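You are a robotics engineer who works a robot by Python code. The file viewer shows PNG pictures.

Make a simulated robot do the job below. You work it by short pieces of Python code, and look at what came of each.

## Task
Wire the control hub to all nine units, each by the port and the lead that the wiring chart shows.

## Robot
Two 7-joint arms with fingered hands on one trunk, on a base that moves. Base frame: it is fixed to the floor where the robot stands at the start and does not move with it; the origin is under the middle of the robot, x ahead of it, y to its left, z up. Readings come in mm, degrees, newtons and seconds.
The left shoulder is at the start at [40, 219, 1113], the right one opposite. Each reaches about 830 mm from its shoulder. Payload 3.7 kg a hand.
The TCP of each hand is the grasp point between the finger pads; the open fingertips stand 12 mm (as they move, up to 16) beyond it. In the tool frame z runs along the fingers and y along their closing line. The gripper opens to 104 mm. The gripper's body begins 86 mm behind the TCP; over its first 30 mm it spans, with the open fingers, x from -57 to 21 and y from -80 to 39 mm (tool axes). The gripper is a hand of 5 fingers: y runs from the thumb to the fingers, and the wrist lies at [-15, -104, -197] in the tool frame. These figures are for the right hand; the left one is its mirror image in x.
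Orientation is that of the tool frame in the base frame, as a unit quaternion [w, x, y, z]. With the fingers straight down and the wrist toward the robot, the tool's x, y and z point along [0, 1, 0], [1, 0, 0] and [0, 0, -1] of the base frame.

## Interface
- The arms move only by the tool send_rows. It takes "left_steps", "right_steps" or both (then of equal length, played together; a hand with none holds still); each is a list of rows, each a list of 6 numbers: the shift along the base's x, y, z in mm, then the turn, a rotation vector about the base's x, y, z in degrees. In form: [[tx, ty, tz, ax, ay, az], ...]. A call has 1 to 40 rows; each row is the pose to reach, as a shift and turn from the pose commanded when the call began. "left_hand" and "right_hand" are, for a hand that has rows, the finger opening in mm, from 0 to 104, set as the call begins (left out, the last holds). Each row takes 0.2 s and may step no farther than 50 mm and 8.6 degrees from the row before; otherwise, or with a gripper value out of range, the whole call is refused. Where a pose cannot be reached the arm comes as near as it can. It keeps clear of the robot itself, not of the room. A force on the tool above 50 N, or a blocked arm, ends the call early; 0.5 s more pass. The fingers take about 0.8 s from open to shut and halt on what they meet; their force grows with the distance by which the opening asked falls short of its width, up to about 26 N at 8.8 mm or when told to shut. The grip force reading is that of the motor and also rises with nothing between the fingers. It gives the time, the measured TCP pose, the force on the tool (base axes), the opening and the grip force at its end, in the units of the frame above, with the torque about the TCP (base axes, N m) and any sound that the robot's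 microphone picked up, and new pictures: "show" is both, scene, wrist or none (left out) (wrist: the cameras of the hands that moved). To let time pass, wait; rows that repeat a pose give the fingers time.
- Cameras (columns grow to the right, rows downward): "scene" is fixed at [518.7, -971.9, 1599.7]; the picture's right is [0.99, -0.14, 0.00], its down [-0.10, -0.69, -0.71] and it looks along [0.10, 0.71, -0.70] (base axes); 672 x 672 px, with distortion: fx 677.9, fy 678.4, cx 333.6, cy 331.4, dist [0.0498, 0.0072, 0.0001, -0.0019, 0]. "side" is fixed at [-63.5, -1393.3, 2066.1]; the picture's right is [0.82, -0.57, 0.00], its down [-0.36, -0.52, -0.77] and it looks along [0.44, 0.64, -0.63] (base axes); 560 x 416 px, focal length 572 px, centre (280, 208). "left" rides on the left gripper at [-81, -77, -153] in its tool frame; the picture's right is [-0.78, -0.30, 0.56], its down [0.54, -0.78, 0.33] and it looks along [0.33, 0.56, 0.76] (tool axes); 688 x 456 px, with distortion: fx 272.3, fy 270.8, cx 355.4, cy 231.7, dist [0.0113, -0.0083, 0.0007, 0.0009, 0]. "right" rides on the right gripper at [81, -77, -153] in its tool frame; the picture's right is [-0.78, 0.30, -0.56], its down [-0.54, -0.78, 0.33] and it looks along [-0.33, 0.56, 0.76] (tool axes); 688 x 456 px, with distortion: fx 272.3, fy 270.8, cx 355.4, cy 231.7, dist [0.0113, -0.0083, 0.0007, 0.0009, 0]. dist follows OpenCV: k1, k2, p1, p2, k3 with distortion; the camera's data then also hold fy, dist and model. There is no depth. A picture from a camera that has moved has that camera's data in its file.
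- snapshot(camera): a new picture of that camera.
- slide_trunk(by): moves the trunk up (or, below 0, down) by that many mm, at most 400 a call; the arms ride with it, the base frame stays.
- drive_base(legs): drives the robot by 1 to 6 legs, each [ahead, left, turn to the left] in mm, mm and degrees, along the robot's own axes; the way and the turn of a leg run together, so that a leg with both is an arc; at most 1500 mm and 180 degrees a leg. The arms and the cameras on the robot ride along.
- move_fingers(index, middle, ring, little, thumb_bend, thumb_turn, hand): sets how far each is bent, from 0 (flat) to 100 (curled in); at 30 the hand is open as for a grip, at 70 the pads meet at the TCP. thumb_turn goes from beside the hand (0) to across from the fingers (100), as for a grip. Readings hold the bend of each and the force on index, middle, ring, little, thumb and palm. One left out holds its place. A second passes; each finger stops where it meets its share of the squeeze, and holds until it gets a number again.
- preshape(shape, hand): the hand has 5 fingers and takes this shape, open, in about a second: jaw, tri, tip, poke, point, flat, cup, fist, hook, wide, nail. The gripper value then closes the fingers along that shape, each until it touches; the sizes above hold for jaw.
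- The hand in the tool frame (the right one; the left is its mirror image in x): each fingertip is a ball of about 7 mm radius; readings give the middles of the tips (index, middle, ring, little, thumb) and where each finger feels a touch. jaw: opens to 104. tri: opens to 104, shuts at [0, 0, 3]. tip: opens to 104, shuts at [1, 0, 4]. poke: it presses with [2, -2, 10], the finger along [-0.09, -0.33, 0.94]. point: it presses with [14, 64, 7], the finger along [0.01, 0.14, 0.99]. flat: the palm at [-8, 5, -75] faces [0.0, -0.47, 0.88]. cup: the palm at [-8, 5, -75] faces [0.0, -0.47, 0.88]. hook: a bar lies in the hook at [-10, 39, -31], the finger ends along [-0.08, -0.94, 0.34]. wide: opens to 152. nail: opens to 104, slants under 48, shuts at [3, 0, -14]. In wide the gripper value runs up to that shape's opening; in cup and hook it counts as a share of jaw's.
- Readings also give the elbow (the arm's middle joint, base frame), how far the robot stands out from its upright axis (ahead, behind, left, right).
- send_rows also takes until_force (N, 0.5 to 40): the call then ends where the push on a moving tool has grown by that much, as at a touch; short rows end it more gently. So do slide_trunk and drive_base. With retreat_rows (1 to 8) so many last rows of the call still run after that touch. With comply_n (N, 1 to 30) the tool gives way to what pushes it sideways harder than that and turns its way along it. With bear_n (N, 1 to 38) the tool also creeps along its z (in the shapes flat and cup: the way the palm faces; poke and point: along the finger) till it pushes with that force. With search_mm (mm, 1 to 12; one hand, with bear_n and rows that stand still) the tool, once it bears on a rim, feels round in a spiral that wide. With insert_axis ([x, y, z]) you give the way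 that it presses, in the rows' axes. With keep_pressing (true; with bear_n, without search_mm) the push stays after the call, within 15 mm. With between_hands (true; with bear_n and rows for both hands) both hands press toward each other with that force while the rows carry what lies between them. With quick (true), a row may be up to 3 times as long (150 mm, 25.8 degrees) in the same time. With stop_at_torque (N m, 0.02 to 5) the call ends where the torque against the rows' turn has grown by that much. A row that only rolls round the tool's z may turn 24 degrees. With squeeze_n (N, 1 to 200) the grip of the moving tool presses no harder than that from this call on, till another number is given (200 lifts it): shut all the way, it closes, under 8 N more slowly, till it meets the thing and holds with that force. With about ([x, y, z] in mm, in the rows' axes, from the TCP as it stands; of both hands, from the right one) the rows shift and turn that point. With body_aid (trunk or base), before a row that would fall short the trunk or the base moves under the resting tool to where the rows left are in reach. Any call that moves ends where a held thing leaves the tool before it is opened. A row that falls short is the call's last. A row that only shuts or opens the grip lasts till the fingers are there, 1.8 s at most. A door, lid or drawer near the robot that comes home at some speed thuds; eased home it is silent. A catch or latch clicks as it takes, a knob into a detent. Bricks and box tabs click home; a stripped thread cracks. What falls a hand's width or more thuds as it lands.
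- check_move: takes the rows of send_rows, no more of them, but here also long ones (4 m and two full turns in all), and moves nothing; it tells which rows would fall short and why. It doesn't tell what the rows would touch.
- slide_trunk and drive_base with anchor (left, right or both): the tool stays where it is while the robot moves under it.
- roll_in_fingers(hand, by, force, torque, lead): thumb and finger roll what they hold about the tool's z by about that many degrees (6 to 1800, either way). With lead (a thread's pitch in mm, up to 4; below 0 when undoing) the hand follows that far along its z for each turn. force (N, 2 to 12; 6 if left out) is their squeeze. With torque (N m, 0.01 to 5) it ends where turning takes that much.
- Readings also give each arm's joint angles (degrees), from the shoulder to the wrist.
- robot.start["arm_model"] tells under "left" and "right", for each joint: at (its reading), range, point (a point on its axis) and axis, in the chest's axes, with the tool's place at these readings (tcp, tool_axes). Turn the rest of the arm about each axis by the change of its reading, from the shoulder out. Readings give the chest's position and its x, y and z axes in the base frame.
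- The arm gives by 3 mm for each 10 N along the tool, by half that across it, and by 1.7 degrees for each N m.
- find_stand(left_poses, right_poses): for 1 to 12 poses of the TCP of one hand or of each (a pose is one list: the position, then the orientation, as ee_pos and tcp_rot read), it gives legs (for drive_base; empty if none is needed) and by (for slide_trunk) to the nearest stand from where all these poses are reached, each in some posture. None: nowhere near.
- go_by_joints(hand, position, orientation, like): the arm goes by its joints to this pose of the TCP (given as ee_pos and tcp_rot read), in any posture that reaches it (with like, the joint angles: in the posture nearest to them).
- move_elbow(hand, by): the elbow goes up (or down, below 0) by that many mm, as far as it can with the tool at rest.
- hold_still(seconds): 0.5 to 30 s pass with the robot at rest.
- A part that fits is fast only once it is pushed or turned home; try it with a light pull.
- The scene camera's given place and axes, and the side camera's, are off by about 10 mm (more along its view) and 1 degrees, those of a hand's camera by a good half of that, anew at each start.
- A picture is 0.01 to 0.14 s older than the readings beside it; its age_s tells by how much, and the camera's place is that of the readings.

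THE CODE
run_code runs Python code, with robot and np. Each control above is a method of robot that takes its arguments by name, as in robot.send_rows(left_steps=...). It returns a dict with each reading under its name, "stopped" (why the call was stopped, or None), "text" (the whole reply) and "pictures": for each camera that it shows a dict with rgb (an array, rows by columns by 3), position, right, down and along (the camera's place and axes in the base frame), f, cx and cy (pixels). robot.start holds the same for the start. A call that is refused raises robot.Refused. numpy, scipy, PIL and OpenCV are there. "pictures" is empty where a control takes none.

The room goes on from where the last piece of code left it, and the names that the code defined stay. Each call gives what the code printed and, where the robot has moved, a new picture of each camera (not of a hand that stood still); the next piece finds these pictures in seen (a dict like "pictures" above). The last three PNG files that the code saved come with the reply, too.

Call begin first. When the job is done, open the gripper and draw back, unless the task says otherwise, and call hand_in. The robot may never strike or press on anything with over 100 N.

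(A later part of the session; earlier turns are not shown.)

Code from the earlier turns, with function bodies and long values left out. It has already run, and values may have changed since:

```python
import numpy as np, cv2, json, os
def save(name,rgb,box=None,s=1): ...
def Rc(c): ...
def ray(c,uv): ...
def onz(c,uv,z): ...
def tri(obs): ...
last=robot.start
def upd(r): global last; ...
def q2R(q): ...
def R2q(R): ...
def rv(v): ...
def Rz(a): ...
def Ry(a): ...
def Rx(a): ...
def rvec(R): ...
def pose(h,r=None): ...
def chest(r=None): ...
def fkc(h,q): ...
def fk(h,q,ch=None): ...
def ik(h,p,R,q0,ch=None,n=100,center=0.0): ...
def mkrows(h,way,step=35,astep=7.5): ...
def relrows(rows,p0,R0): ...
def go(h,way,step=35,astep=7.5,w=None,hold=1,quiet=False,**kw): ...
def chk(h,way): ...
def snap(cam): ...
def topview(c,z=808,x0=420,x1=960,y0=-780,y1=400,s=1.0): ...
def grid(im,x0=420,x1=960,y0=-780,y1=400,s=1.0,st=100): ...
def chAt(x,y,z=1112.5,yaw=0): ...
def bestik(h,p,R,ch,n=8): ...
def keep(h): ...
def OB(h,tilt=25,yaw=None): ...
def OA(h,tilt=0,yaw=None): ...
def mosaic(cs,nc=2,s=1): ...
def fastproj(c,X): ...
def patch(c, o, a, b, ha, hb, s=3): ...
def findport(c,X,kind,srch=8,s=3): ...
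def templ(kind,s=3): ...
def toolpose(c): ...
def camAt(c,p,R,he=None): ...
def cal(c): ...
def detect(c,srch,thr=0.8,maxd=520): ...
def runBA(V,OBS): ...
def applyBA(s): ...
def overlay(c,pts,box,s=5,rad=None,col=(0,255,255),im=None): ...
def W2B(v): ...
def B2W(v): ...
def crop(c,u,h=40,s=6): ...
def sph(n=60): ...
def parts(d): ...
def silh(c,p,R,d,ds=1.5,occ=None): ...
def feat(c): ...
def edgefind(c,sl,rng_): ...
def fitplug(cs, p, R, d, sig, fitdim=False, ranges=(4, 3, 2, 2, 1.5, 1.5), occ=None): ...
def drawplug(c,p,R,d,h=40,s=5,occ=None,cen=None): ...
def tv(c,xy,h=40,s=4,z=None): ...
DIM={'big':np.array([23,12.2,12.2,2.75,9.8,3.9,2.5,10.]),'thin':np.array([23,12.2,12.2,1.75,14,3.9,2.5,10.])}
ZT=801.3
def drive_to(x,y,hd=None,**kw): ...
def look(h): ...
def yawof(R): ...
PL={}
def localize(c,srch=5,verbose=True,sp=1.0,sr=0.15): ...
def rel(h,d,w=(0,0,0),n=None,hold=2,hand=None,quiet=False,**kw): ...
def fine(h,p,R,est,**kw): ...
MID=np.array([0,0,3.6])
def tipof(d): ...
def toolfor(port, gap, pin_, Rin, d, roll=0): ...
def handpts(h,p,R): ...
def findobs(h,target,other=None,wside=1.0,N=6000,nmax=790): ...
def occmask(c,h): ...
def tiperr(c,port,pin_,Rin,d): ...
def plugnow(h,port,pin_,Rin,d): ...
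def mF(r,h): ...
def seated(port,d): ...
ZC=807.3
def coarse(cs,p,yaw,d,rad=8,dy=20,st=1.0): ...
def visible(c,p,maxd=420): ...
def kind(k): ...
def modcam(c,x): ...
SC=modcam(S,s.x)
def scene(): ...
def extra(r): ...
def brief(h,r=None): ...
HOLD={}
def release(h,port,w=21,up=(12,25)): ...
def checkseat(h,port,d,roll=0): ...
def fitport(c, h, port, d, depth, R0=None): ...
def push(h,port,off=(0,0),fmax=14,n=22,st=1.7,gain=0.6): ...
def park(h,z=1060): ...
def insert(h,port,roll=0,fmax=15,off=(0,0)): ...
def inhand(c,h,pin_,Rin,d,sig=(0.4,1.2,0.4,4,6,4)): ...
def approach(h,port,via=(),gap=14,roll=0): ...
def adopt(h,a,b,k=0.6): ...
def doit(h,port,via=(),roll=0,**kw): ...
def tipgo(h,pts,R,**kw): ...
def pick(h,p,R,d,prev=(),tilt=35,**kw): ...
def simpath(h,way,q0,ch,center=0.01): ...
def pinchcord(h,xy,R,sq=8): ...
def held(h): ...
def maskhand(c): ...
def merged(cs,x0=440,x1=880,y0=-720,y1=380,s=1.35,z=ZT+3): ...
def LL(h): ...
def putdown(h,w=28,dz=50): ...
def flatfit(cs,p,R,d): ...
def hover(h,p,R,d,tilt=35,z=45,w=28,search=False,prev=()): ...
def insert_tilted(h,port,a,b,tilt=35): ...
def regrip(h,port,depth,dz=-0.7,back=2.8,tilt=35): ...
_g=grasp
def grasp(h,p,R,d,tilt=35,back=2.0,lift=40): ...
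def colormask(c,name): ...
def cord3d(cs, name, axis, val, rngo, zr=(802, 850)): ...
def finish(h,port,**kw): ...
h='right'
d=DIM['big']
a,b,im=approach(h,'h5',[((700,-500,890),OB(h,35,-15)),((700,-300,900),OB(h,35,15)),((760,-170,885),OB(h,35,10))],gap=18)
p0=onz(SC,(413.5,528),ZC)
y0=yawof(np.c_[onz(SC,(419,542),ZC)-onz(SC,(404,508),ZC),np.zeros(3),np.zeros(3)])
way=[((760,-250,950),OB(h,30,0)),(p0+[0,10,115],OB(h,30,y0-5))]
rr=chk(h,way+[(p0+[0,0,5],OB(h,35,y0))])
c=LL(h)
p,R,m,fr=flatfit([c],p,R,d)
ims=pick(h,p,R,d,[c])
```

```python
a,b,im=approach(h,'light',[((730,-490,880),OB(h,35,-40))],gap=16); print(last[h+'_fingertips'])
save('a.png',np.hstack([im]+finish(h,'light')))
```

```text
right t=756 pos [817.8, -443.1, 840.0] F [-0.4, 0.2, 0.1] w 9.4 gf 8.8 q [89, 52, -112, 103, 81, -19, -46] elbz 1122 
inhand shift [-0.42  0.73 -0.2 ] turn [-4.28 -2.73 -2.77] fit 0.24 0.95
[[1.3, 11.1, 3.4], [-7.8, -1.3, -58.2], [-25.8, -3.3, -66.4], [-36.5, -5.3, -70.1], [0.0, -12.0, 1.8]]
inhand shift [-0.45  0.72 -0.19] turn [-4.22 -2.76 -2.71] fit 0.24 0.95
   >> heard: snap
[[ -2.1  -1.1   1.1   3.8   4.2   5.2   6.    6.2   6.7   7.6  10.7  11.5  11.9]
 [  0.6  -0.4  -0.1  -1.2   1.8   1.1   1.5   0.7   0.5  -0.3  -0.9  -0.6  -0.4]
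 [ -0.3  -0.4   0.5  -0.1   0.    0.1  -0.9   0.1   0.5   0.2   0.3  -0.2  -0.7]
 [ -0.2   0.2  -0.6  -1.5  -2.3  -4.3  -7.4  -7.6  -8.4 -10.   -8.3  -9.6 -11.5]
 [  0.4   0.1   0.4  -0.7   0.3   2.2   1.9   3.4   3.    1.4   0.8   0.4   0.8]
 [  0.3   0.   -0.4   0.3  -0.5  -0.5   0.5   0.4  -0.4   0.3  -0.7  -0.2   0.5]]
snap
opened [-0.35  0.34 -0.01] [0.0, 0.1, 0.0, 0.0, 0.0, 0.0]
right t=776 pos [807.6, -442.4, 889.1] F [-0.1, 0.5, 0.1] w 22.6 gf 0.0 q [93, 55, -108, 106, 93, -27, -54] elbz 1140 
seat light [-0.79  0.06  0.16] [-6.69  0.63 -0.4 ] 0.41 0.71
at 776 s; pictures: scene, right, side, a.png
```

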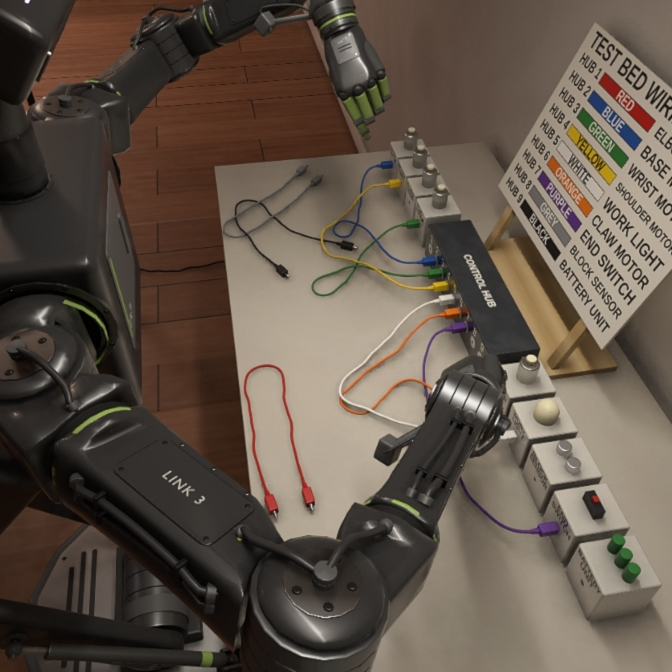

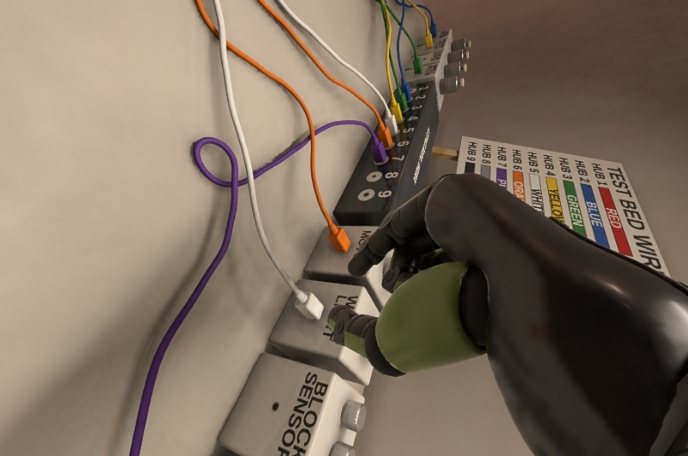

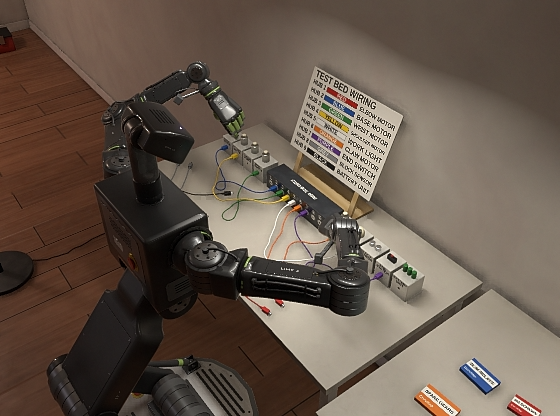

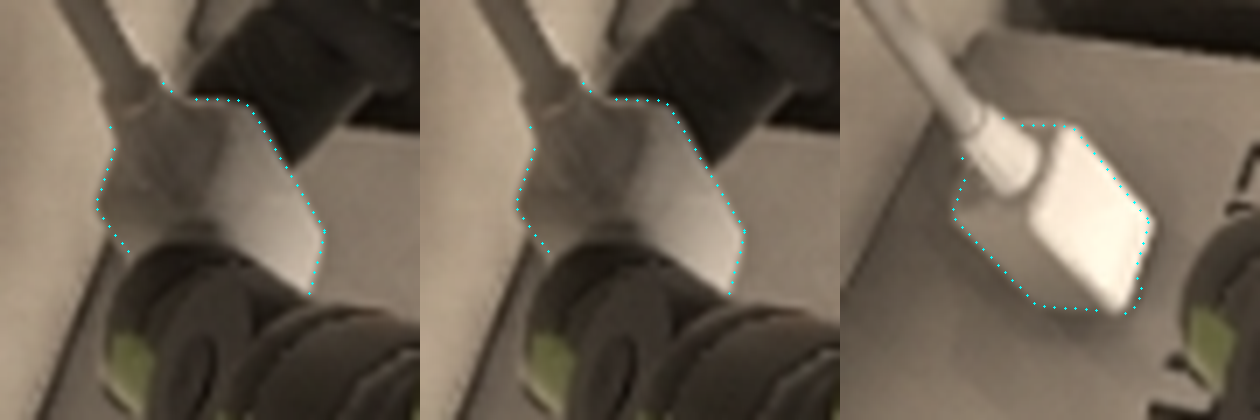

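```python
park('right')
drive_to(190,-20)
cs=[]
for p,R in [((640,40,950),OB(h,10,-5)),((600,150,940),OB(h,0,10))]:
    r=go(h,[(p,R)],hold=3); cs.append(LL(h))
save('a.png',grid(topview(cs[0],ZT+4,440,760,-60,360,3.2),440,760,-60,360,3.2,50))
save('b.png',grid(topview(cs[1],ZT+4,440,620,60,280,5),440,620,60,280,5,50))
```

```text
right t=780 pos [692.6, -697.4, 1064.4] F [0.4, 0.0, 0.1] w 22.6 gf 0.1 q [112, 88, -89, 99, 125, -84, -77] elbz 1145 
base [190.7, -9.9, 3.2] None chest [193.1, -8.9, 1132.5]
right t=786 pos [639.3, 40.2, 947.5] F [0.4, 0.1, -0.7] w 22.6 gf 0.1 q [100, 29, -101, 106, 91, -44, -6] elbz 1183 
right t=788 pos [601.2, 150.5, 941.1] F [0.8, 0.2, -0.5] w 22.6 gf 0.1 q [93, 8, -93, 86, 108, -53, -25] elbz 1154
at 788 s; pictures: scene, right, left, side, a.png, b.png
```

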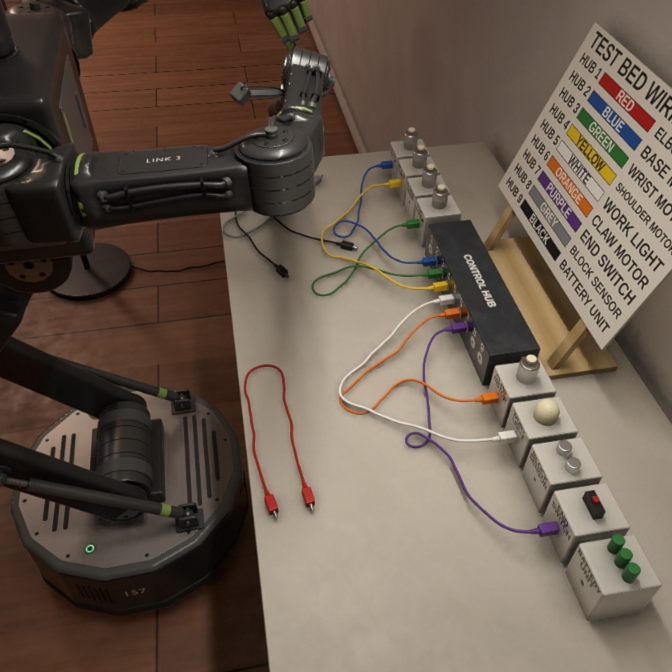

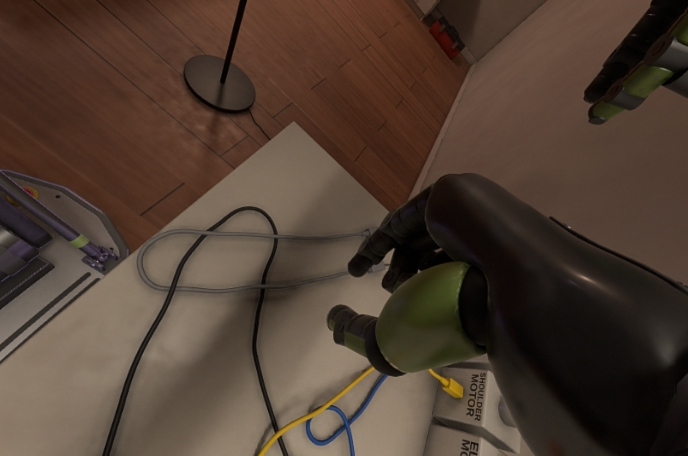

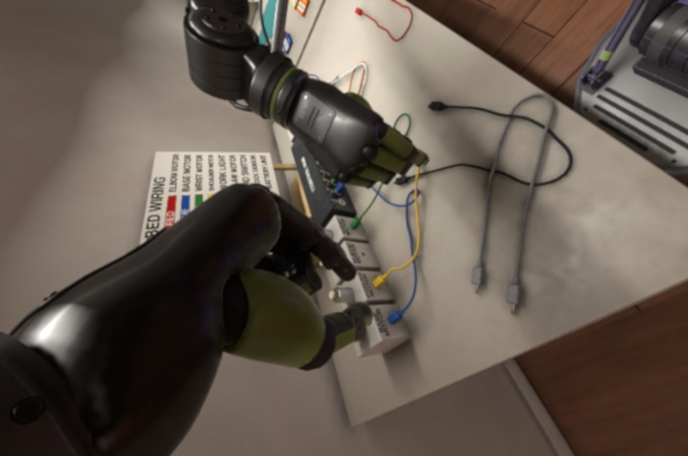

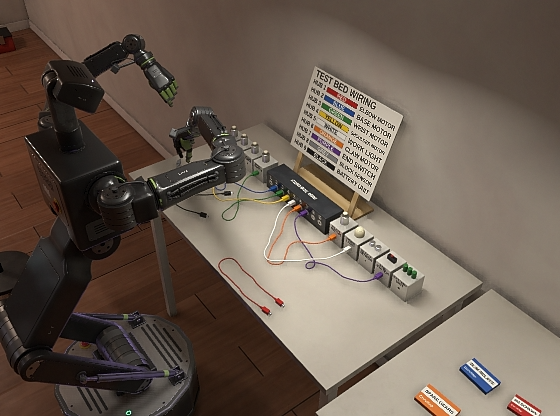

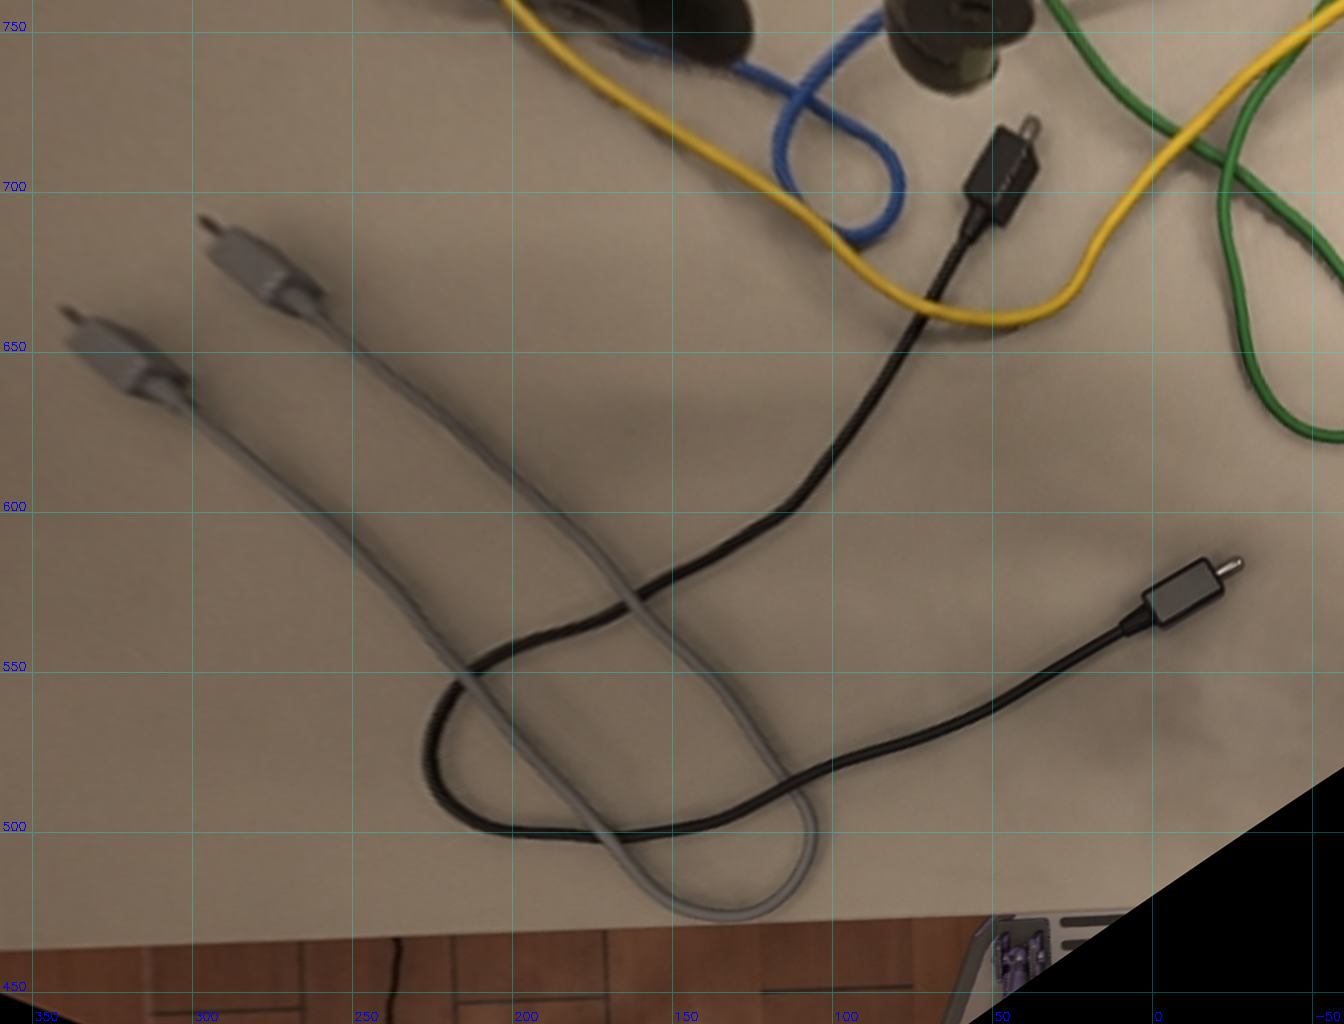

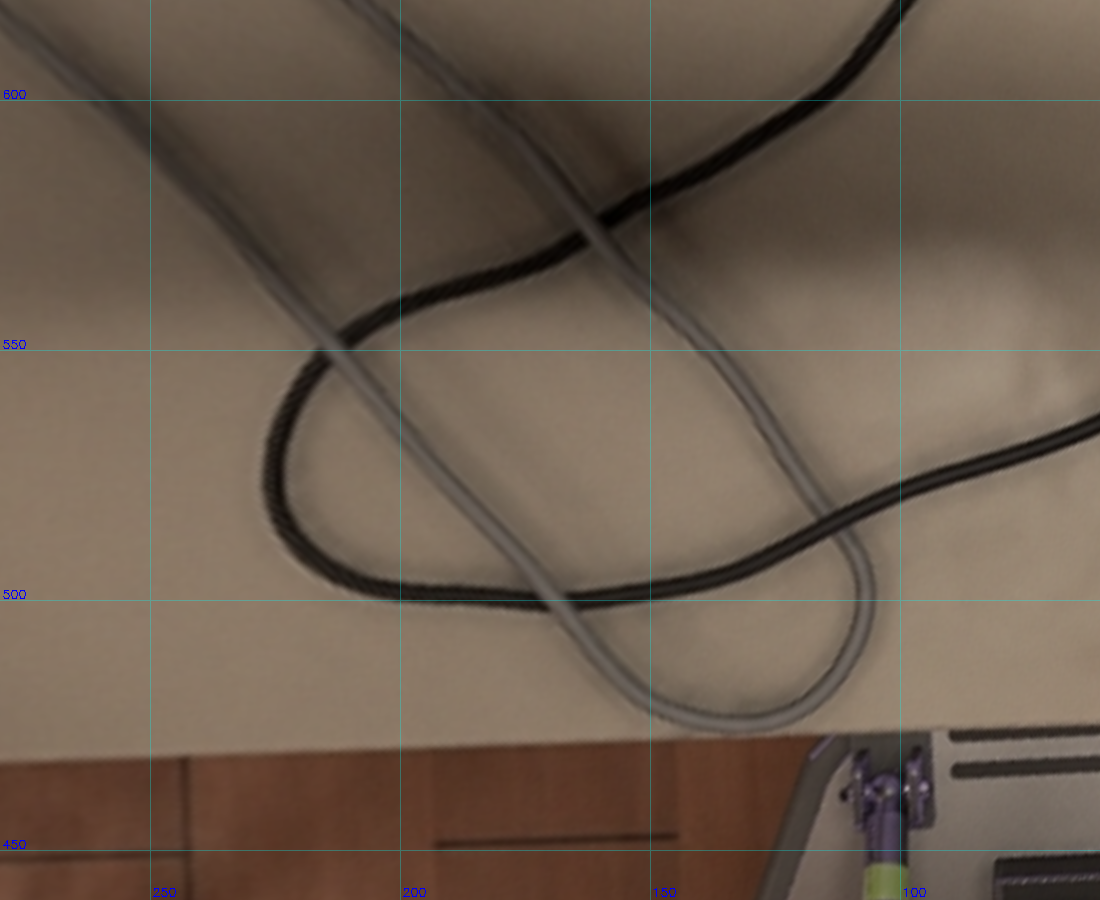

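```python
cl=LL('left'); cs2=cs+[cl]
for y in (110,95,80,65,50): print(cord3d([cs[0],cl],'yellow',1,y,(640,720)),cord3d(cs,'yellow',1,y,(640,720)))
for k,p0,y0 in(('gyA',(673,275),49),('gyB',(645,318),49),('bkA',(703,48),-32),('bkB',(574,-10),-60)):
    dd=kind(k); p0=np.array([*p0,ZC]); v=[c for c in cs2 if visible(c,p0,450)]
    p,R=coarse(v,p0,y0,dd,rad=7,dy=12); p,R,m,fr=flatfit(v,p,R,dd); print(k,len(v),p,yawof(R),m,fr); PL[k]=(p,R)
```

```text
None (array([687.88, 110.  , 825.91]), 210)
None (array([676.79,  95.  , 826.44]), 242)
None (array([662.61,  80.  , 827.99]), 200)
None (array([656.2 ,  65.  , 822.58]), 522)
None (array([659.94,  50.  , 803.56]), 18)
gyA 2 [673.69 274.47 807.3 ] 49.181267074890705 0.30897087133161616 0.8
gyB 2 [646.2  316.62 807.3 ] 50.18572001939283 0.38757840349391887 0.7011494252873564
bkA 1 [703.26  46.59 807.3 ] -30.517551759214637 0.10937166549590661 1.0
bkB 1 [574.16  -9.83 807.3 ] -59.687787939343245 0.25464428465139 0.9662921348314607
at 788 s; pictures: none, as the robot has not moved
```

```python
go('left',[((520,480,1150),OB('left',20,10))])
go('right',[((640,60,1000),OB('right',0,-20))])
drive_to(200,90,hd=3)
h='right'; d=DIM['thin']; p,R=PL['gyB']; y0=yawof(R)
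Rg=OB(h,3,y0-180)
way=[((660,250,960),OB(h,3,-80)),(p+[0,0,80],Rg)]
rr=chk(h,way+[(p+[0,0,4],Rg)])
print(simpath(h,way+[(p+[0,0,4],Rg),((600,290,930),OB(h,3,-120)),((520,170,1010),OB(h,3,-40)),((500,30,1010),OB(h,3,30)),((530,-100,930),OB(h,3,70)),((560,-175,812),OB(h,3,85))],last[h+'_joint angles'],chest()) if False else '')
way2=[((600,290,930),OB(h,3,-120)),((520,170,1010),OB(h,3,-40)),((500,30,1010),OB(h,3,30)),((530,-100,930),OB(h,3,70)),((560,-175,812),OB(h,3,85))]
q=last[h+'_joint angles']
for pp,RR in way+[(p+[0,0,4],Rg)]+way2:
    q,w_,mm,el=simpath(h,[(np.array(pp,float),RR)],q,chest()); print(pp,q,w_,mm,el)
```

```text
left t=791 pos [519.2, 481.7, 1151.8] F [0.6, 1.2, -0.5] w 17.9 gf 0.2 q [86, 88, -45, 86, 124, -105, -74] elbz 1153 
right t=792 pos [637.6, 59.1, 998.9] F [-0.6, 0.0, 0.5] w 22.6 gf 0.0 q [105, 26, -98, 102, 97, -49, 10] elbz 1215 
base [202.1, 88.4, 2.8] None chest [203.9, 95.7, 1138.5]
right hand would fall short: row 10, 11, 12, 13 (row 10: joint 2 at its end (1 is at the shoulder); short by 15.0 mm and 7.0 degrees; no clear posture reaches the last pose from here; it does with the base 71.0 mm ahead and 71.0 to the left; it does with the tool turned by [30.0, 3.0, -1.0] degrees about the base axes; with body_aid the robot looks for a place from which the rows are in reach)
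right fingertips at the last pose, as now bent (base frame): [[659.0, 306.0, 808.0], [638.0, 315.0, 859.0], [626.0, 305.0, 869.0], [619.0, 297.0, 875.0], [632.0, 329.0, 809.0]]

(660, 250, 960) [ 104.   -4. -101.   89.   67.  -79.   90.] 0.0 19 [ 556.  -61. 1214.]
[646.2  316.62 887.3 ] [  85.  -21.  -96.   46.   58. -106.  118.] 192.7 2 [ 534.   26. 1111.]
[646.2  316.62 811.3 ] [  71.  -21.  -93.   41.   43. -103.  117.] 219.5 2 [ 519.   25. 1043.]
(600, 290, 930) [  88.  -21.  -91.   70.   59. -113.  120.] 53.0 2 [ 535.   26. 1131.]
(520, 170, 1010) [100.  19. -83. 129.  69. -79.  66.] 0.0 4 [ 559. -188. 1194.]
(500, 30, 1010) [ 85.  48. -70. 125. 118. -75. -41.] 0.0 12 [ 490. -333. 1128.]
(530, -100, 930) [  73.   56.  -71.  112.  121. -102.  -98.] 0.0 13 [ 453. -363. 1091.]
(560, -175, 812) [  64.   56.  -78.   97.  104. -104. -131.] 0.0 11 [ 441. -364. 1058.]
at 794 s; pictures: scene, right, left, side
```

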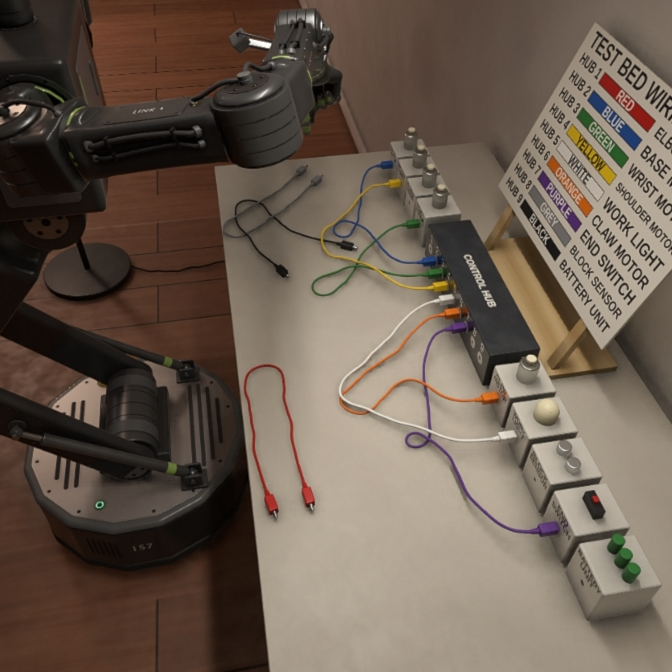

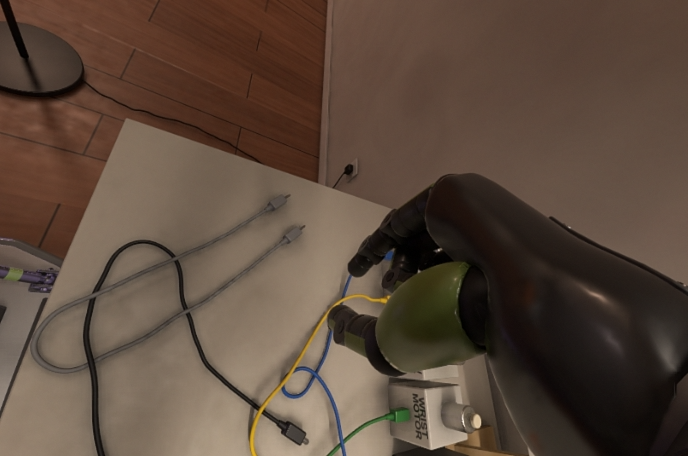

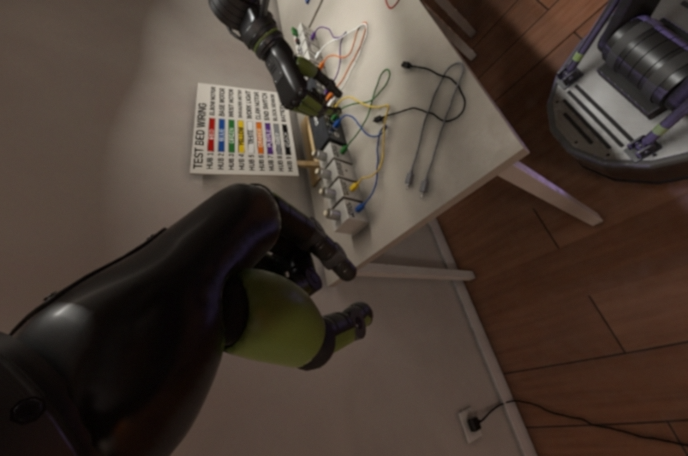

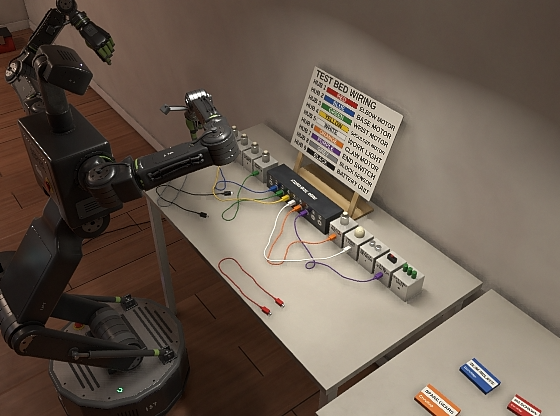

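```python
import inspect
sc=scene()
save('a.png',grid(topview(sc,808,440,900,-720,380,1.2),440,900,-720,380,1.2))
save('b.png',sc['rgb'],s=1.5)
```

```text
at 794 s; pictures: a.png, b.png
```

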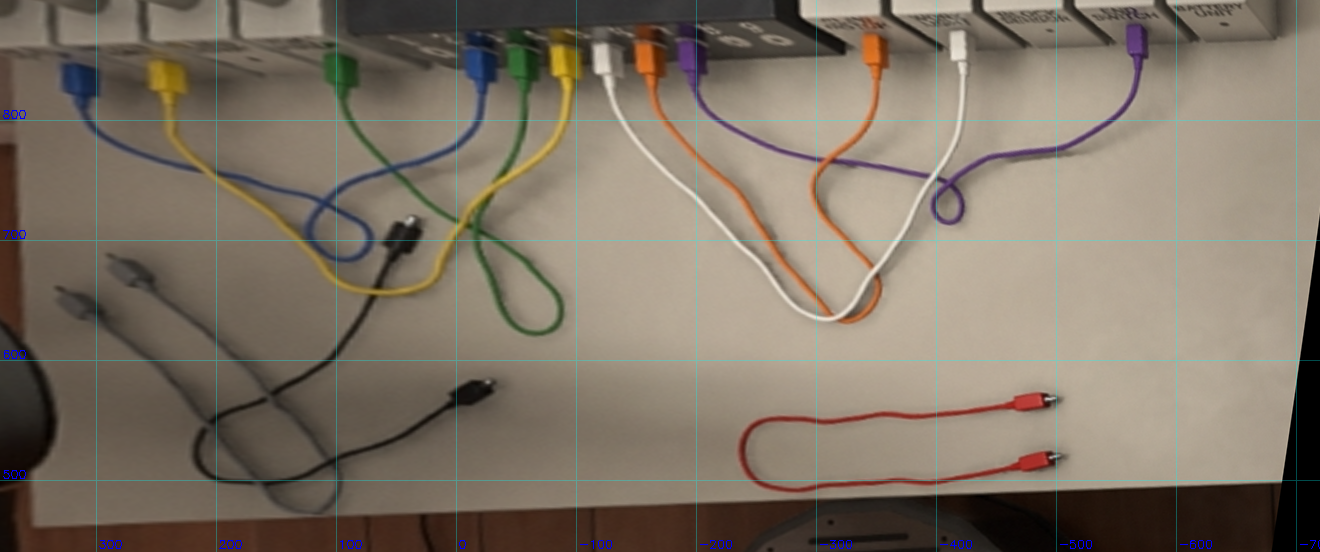

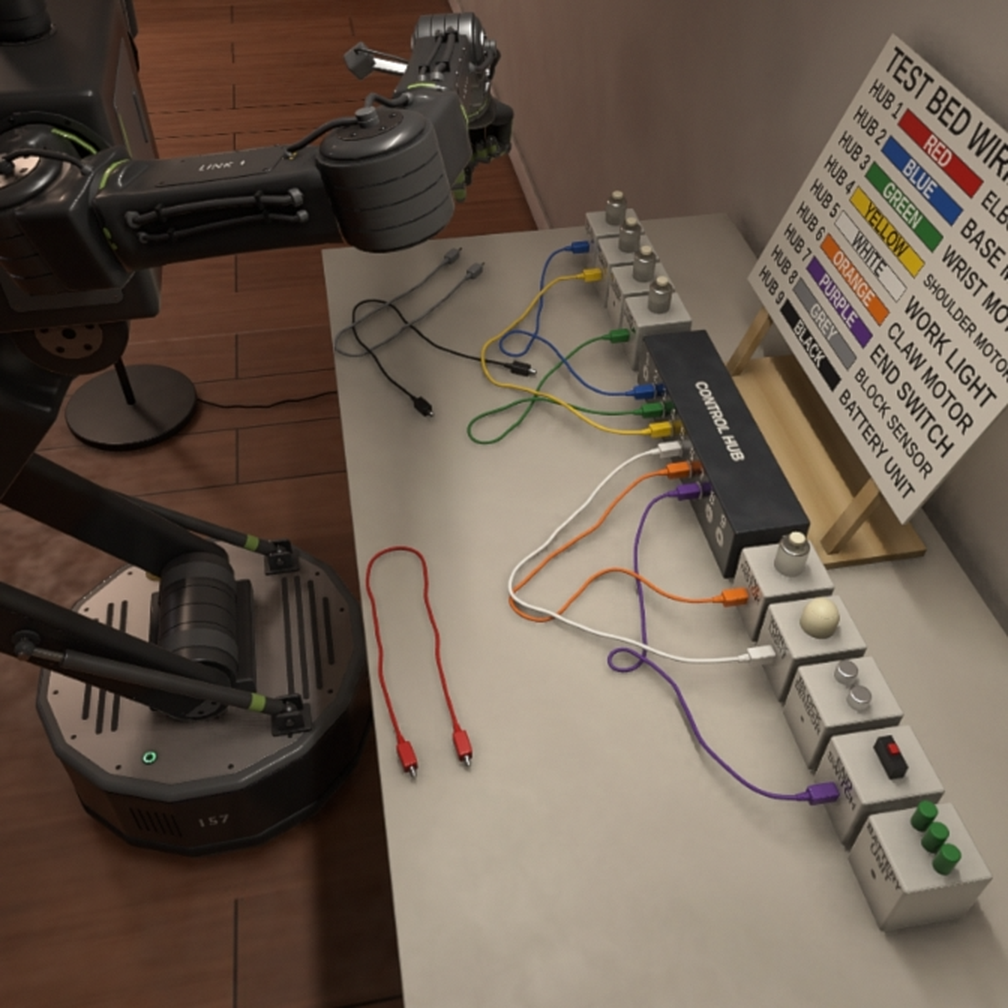

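```python
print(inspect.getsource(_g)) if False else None
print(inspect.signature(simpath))
go('right',[(np.array([620,100,1020.]),OB('right',0,-50))])
r=upd(robot.drive_base(legs=[[0,0,30]])); extra(r); print(r['robot x, y, heading'],r['stopped']); brief('right'); brief('left')
p,R=PL['gyB']
way=[(p+[0,0,110],OB('right',3,-130)),(p+[0,0,0],OB('right',3,-130)),(p+[0,0,60],OB('right',3,-130)),(np.array([580,260,940.]),OB('right',3,-100)),(np.array([510,170,1000.]),OB('right',3,-40)),(np.array([490,30,1000.]),OB('right',3,30)),(np.array([515,-100,930.]),OB('right',3,70)),(np.array([540,-170,812.]),OB('right',3,85))]
chk('right',way)
```

```text
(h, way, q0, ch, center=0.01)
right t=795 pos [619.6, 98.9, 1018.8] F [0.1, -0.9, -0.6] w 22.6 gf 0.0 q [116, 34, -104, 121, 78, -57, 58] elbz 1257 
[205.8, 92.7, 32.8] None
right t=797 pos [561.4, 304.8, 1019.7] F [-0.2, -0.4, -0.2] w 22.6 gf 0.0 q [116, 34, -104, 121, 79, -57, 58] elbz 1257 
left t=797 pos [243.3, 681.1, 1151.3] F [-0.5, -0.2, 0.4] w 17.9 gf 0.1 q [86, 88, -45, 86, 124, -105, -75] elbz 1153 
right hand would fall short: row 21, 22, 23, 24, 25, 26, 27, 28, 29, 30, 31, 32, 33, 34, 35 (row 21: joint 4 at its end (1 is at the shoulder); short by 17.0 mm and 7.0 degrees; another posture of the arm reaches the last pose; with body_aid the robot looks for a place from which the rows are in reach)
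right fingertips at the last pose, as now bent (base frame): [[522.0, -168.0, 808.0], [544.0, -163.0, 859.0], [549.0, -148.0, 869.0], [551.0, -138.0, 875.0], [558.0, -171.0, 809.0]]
at 797 s; pictures: scene, right, left, side
```

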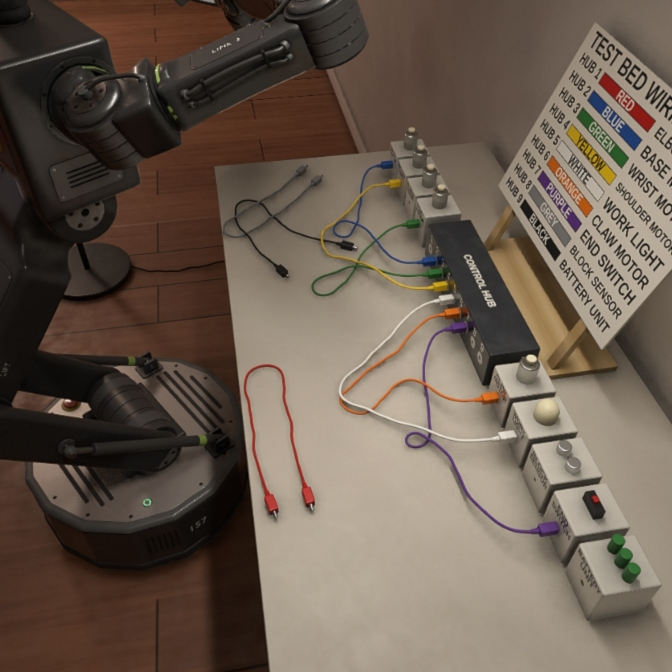

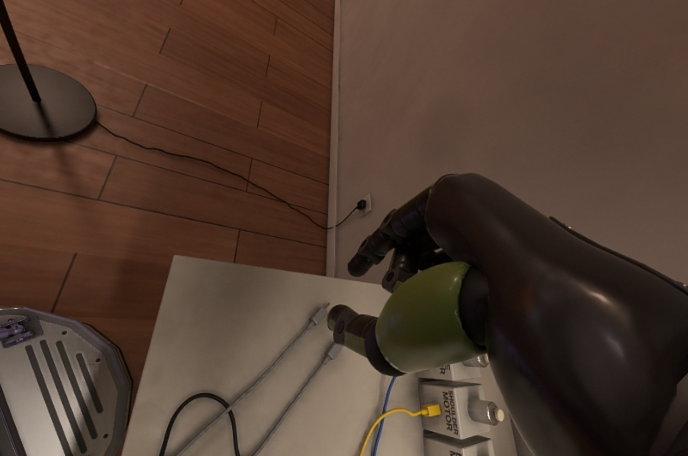

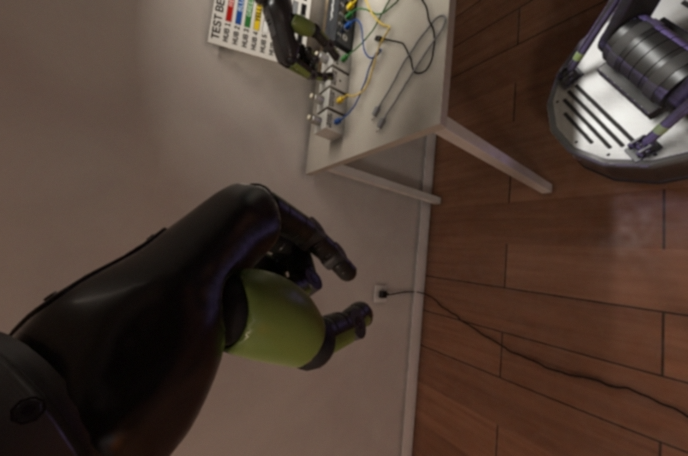

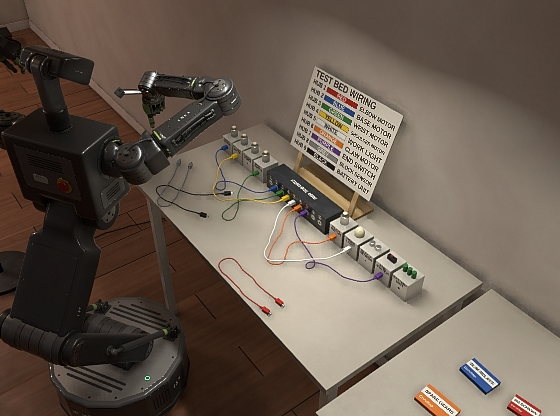

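```python
p,R=PL['gyB']; d=DIM['thin']
c1=LL('right')
Rg=OB('right',5,yawof(R)-180)
go('right',[(p+[0,0,110],Rg)],w=28,hold=3); c2=LL('right')
go('right',[(p+[0,0,45],Rg)],hold=3); c3=LL('right')
p2,R2,m,fr=flatfit([c1,c2,c3],p,R,d); print(p2,yawof(R2),m,fr)
save('a.png',mosaic([drawplug(c2,p2,R2,d,42,5),drawplug(c3,p2,R2,d,42,5)]))
```

```text
right t=801 pos [645.1, 316.4, 917.7] F [0.2, 0.2, -0.2] w 28.1 gf 0.0 q [103, 2, -114, 78, 91, -103, 142] elbz 1207 
right t=802 pos [644.3, 314.0, 852.3] F [-0.2, 0.1, 1.3] w 28.1 gf 0.0 q [96, 0, -117, 76, 86, -99, 145] elbz 1167 
[646.3  316.65 807.3 ] 49.4269631710636 0.41902831638594096 0.5970149253731343
at 802 s; pictures: scene, right, side, a.png
```

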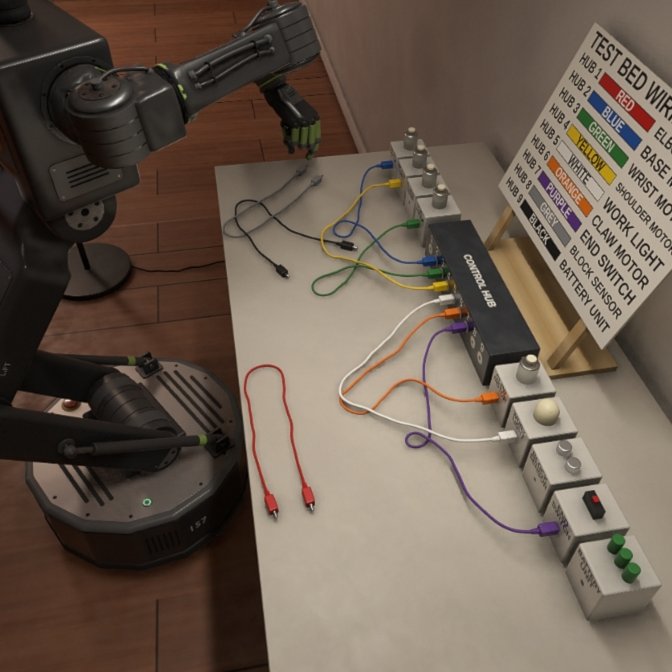

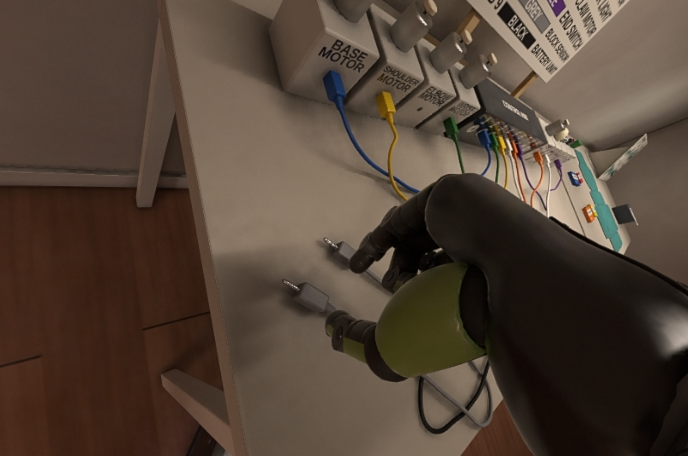

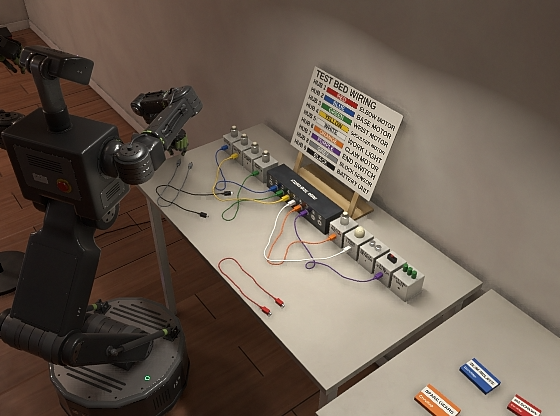

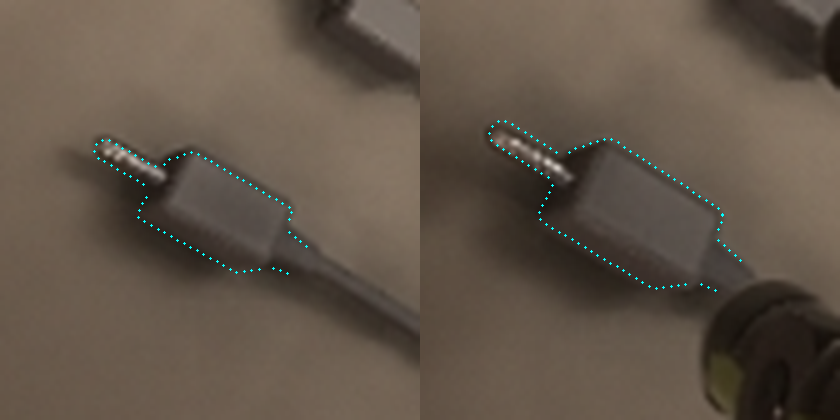

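```python
def rgrasp(h,p,R,d,Rg,back=2.0,lift=40):
    G=p-back*R[:,0]; G[2]=ZT+7.8; Tg=G-Rg@MID
    c=LL(h); fine(h,Tg+[0,0,14],Rg,c['tool'],quiet=True)
    c=LL(h); r=fine(h,Tg+[0,0,6],Rg,c['tool'],n=2,quiet=True)
    c=LL(h); r=fine(h,Tg+[0,0,-4],Rg,c['tool'],n=8,hold=1,until_force=2.0,quiet=True)
    c=LL(h); e=c['tool'][0]-Tg; print('at grasp, off by',Rz(yawof(R)).T@e); im0=drawplug(c,p,R,d,30,7)
    if e[2]>3: print('TOO HIGH'); return [im0]
    rel(h,[0,0,0],n=1,hold=3,hand=0,squeeze_n=6,quiet=True)
    r=rel(h,[0,0,0],n=1,hold=2,hand=0,squeeze_n=20,quiet=True)
    c2=LL(h); tp=(c['tool'][0]+c2['tool'][0])/2
    pin_=c2['tool'][1].T@(p-tp); pin_[1]=-0.7; Rin=Rg.T@Rz(yawof(R))
    print('prior in hand',pin_,'w',r[h+'_width'],r[h+'_finger forces'])
    HOLD[h]=[pin_,Rin,d]
    if lift:
        r=rel(h,[0,0,lift],n=max(4,int(lift/10)))
    c=LL(h)
    return [im0,drawplug(c,c['tool'][0]+c['tool'][1]@pin_,c['tool'][1]@Rin,d,30,7)]
ims=rgrasp('right',p2,R2,d,Rg); print(held('right'))
save('a.png',mosaic(ims))
```

```text
>> stopped in row 8 (right hand): the force on the tool changed by as much as was asked; the commanded pose now lies on the row's line, as far along as the tool got
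at grasp, off by [ 2.42 -0.66 -0.41]
prior in hand [-0.1  -0.7   5.63] w 5.4 [20.9, 0.1, 0.1, 0.1, 19.1, 0.0]
right t=810 pos [646.2, 317.6, 851.6] F [-0.6, -0.4, 0.2] w 5.1 gf 20.1 q [94, 1, -113, 75, 82, -101, 144] elbz 1155 
True
at 810 s; pictures: scene, right, side, a.png
```

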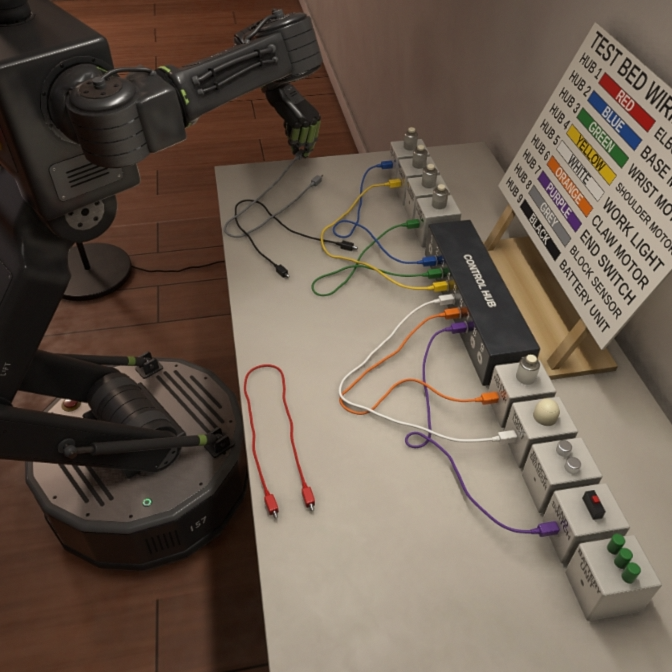

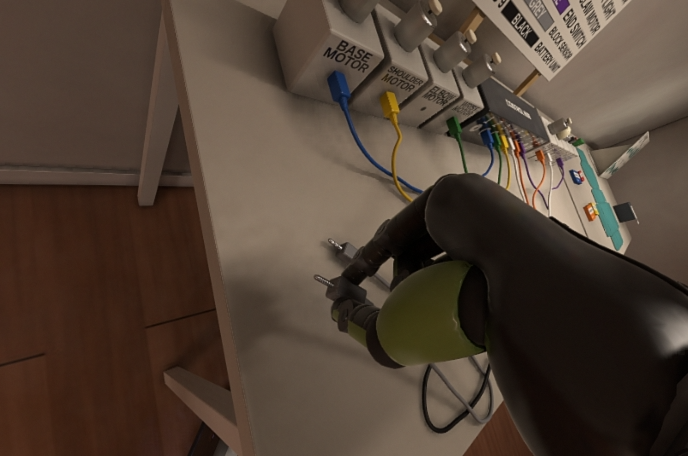

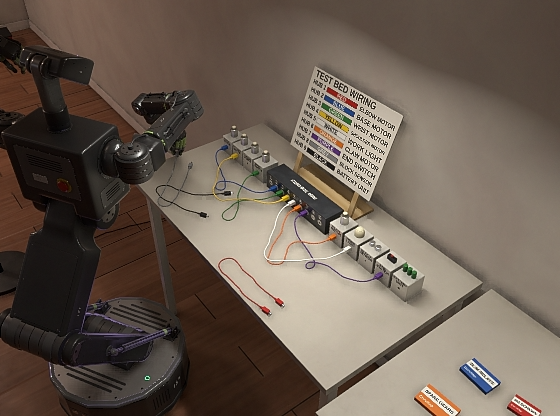

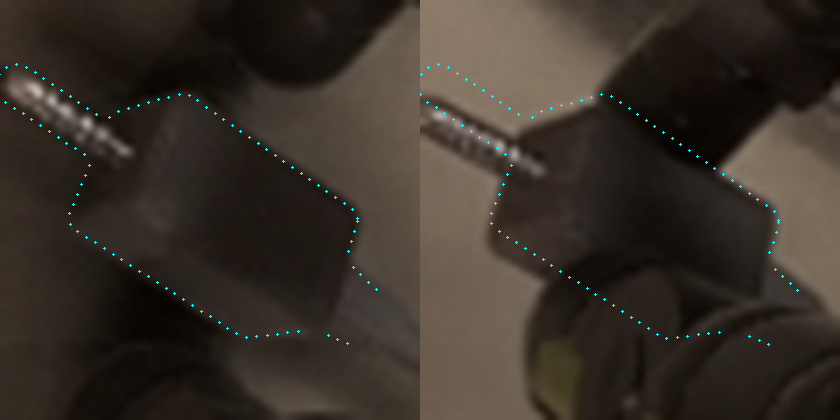

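```python
way=[(np.array([610,290,920.]),OB('right',5,-115)),(np.array([560,240,980.]),OB('right',5,-85)),(np.array([520,180,1010.]),OB('right',5,-45))]
r=chk('right',way)
if 'every row' in r['text']:
    go('right',way,step=25,astep=6,hold=2); print(held('right'))
    bx,by,bh=last['robot x, y, heading']; print(bx,by,bh)
sc=scene(); save('a.png',sc['rgb'],(180,60,480,360),3)
```

```text
right hand would fall short: row 9 (row 9: joint 4 at its end (1 is at the shoulder); short by 17.0 mm and 8.0 degrees; the last pose is in reach with the trunk moved by -50.0 mm; with body_aid the robot looks for a place from which the rows are in reach)
right fingertips at the last pose, as now bent (base frame): [[525.0, 187.0, 1006.0], [522.0, 175.0, 1069.0], [531.0, 163.0, 1077.0], [538.0, 154.0, 1084.0], [511.0, 170.0, 1007.0]]
at 810 s; pictures: scene, side, a.png
```

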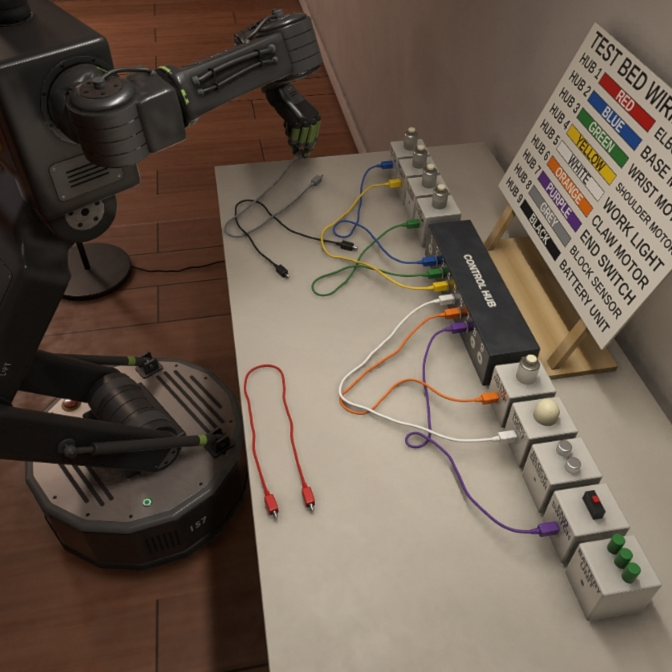

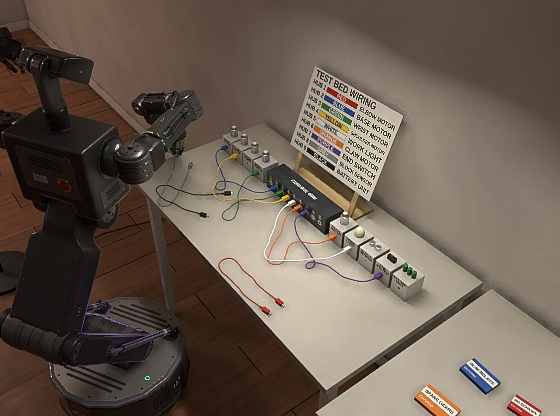

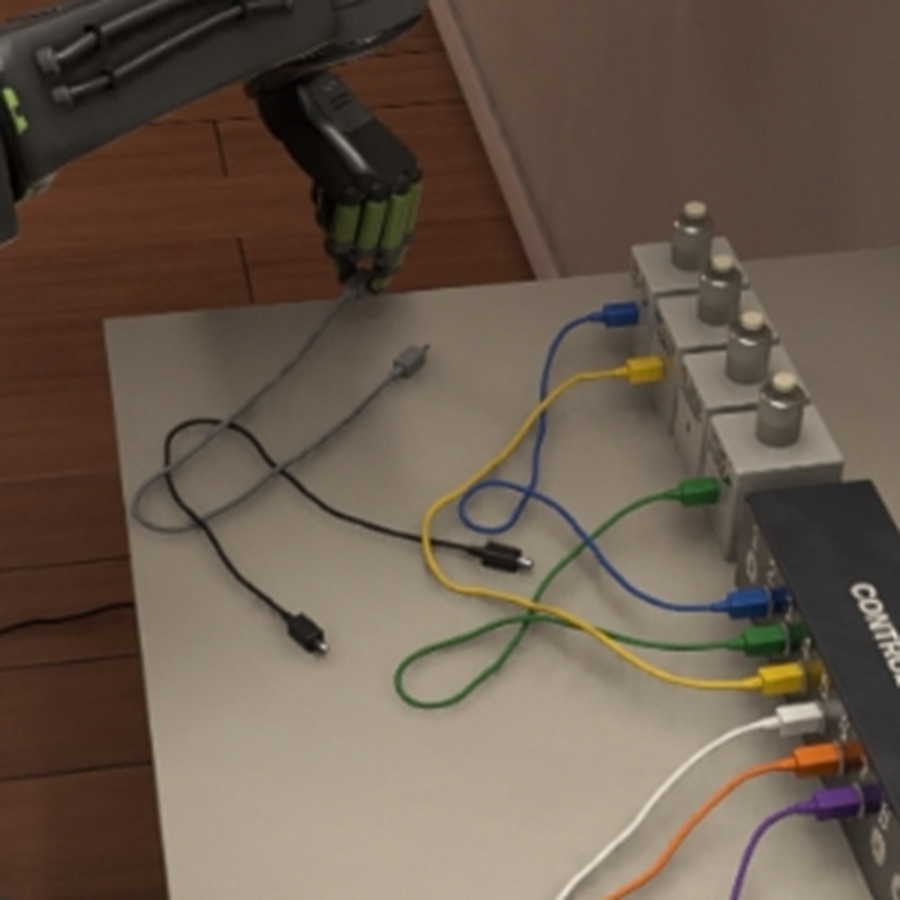

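```python
go('right',way[:2],step=25,astep=6,hold=2); print(held('right'))
drive_to(135,60,10,anchor='right'); brief('right'); print(held('right'))
way=[(np.array([520,180,1005.]),OB('right',5,-45)),(np.array([495,60,1010.]),OB('right',5,15))]
way2=[(np.array([505,-70,950.]),OB('right',5,60)),(np.array([530,-160,850.]),OB('right',5,85)),(np.array([530,-165,812.]),OB('right',5,85))]
r=chk('right',way+way2)
sc=scene(); save('a.png',sc['rgb'],(180,60,480,360),3)
```

```text
right t=813 pos [561.4, 237.2, 979.8] F [0.1, 0.3, -0.5] w 5.1 gf 19.9 q [116, 18, -107, 125, 81, -97, 130] elbz 1273 
True
base [128.7, 75.1, 9.6] None chest [127.4, 79.2, 1139.9]
right t=816 pos [562.2, 237.0, 979.9] F [0.0, 0.3, -0.3] w 5.1 gf 20.2 q [111, -2, -104, 95, 74, -85, 101] elbz 1249 
True
every row is in reach
right fingertips at the last pose, as now bent (base frame): [[521.0, -165.0, 807.0], [532.0, -161.0, 870.0], [535.0, -146.0, 878.0], [537.0, -135.0, 885.0], [543.0, -167.0, 808.0]]
at 816 s; pictures: scene, right, left, side, a.png
```

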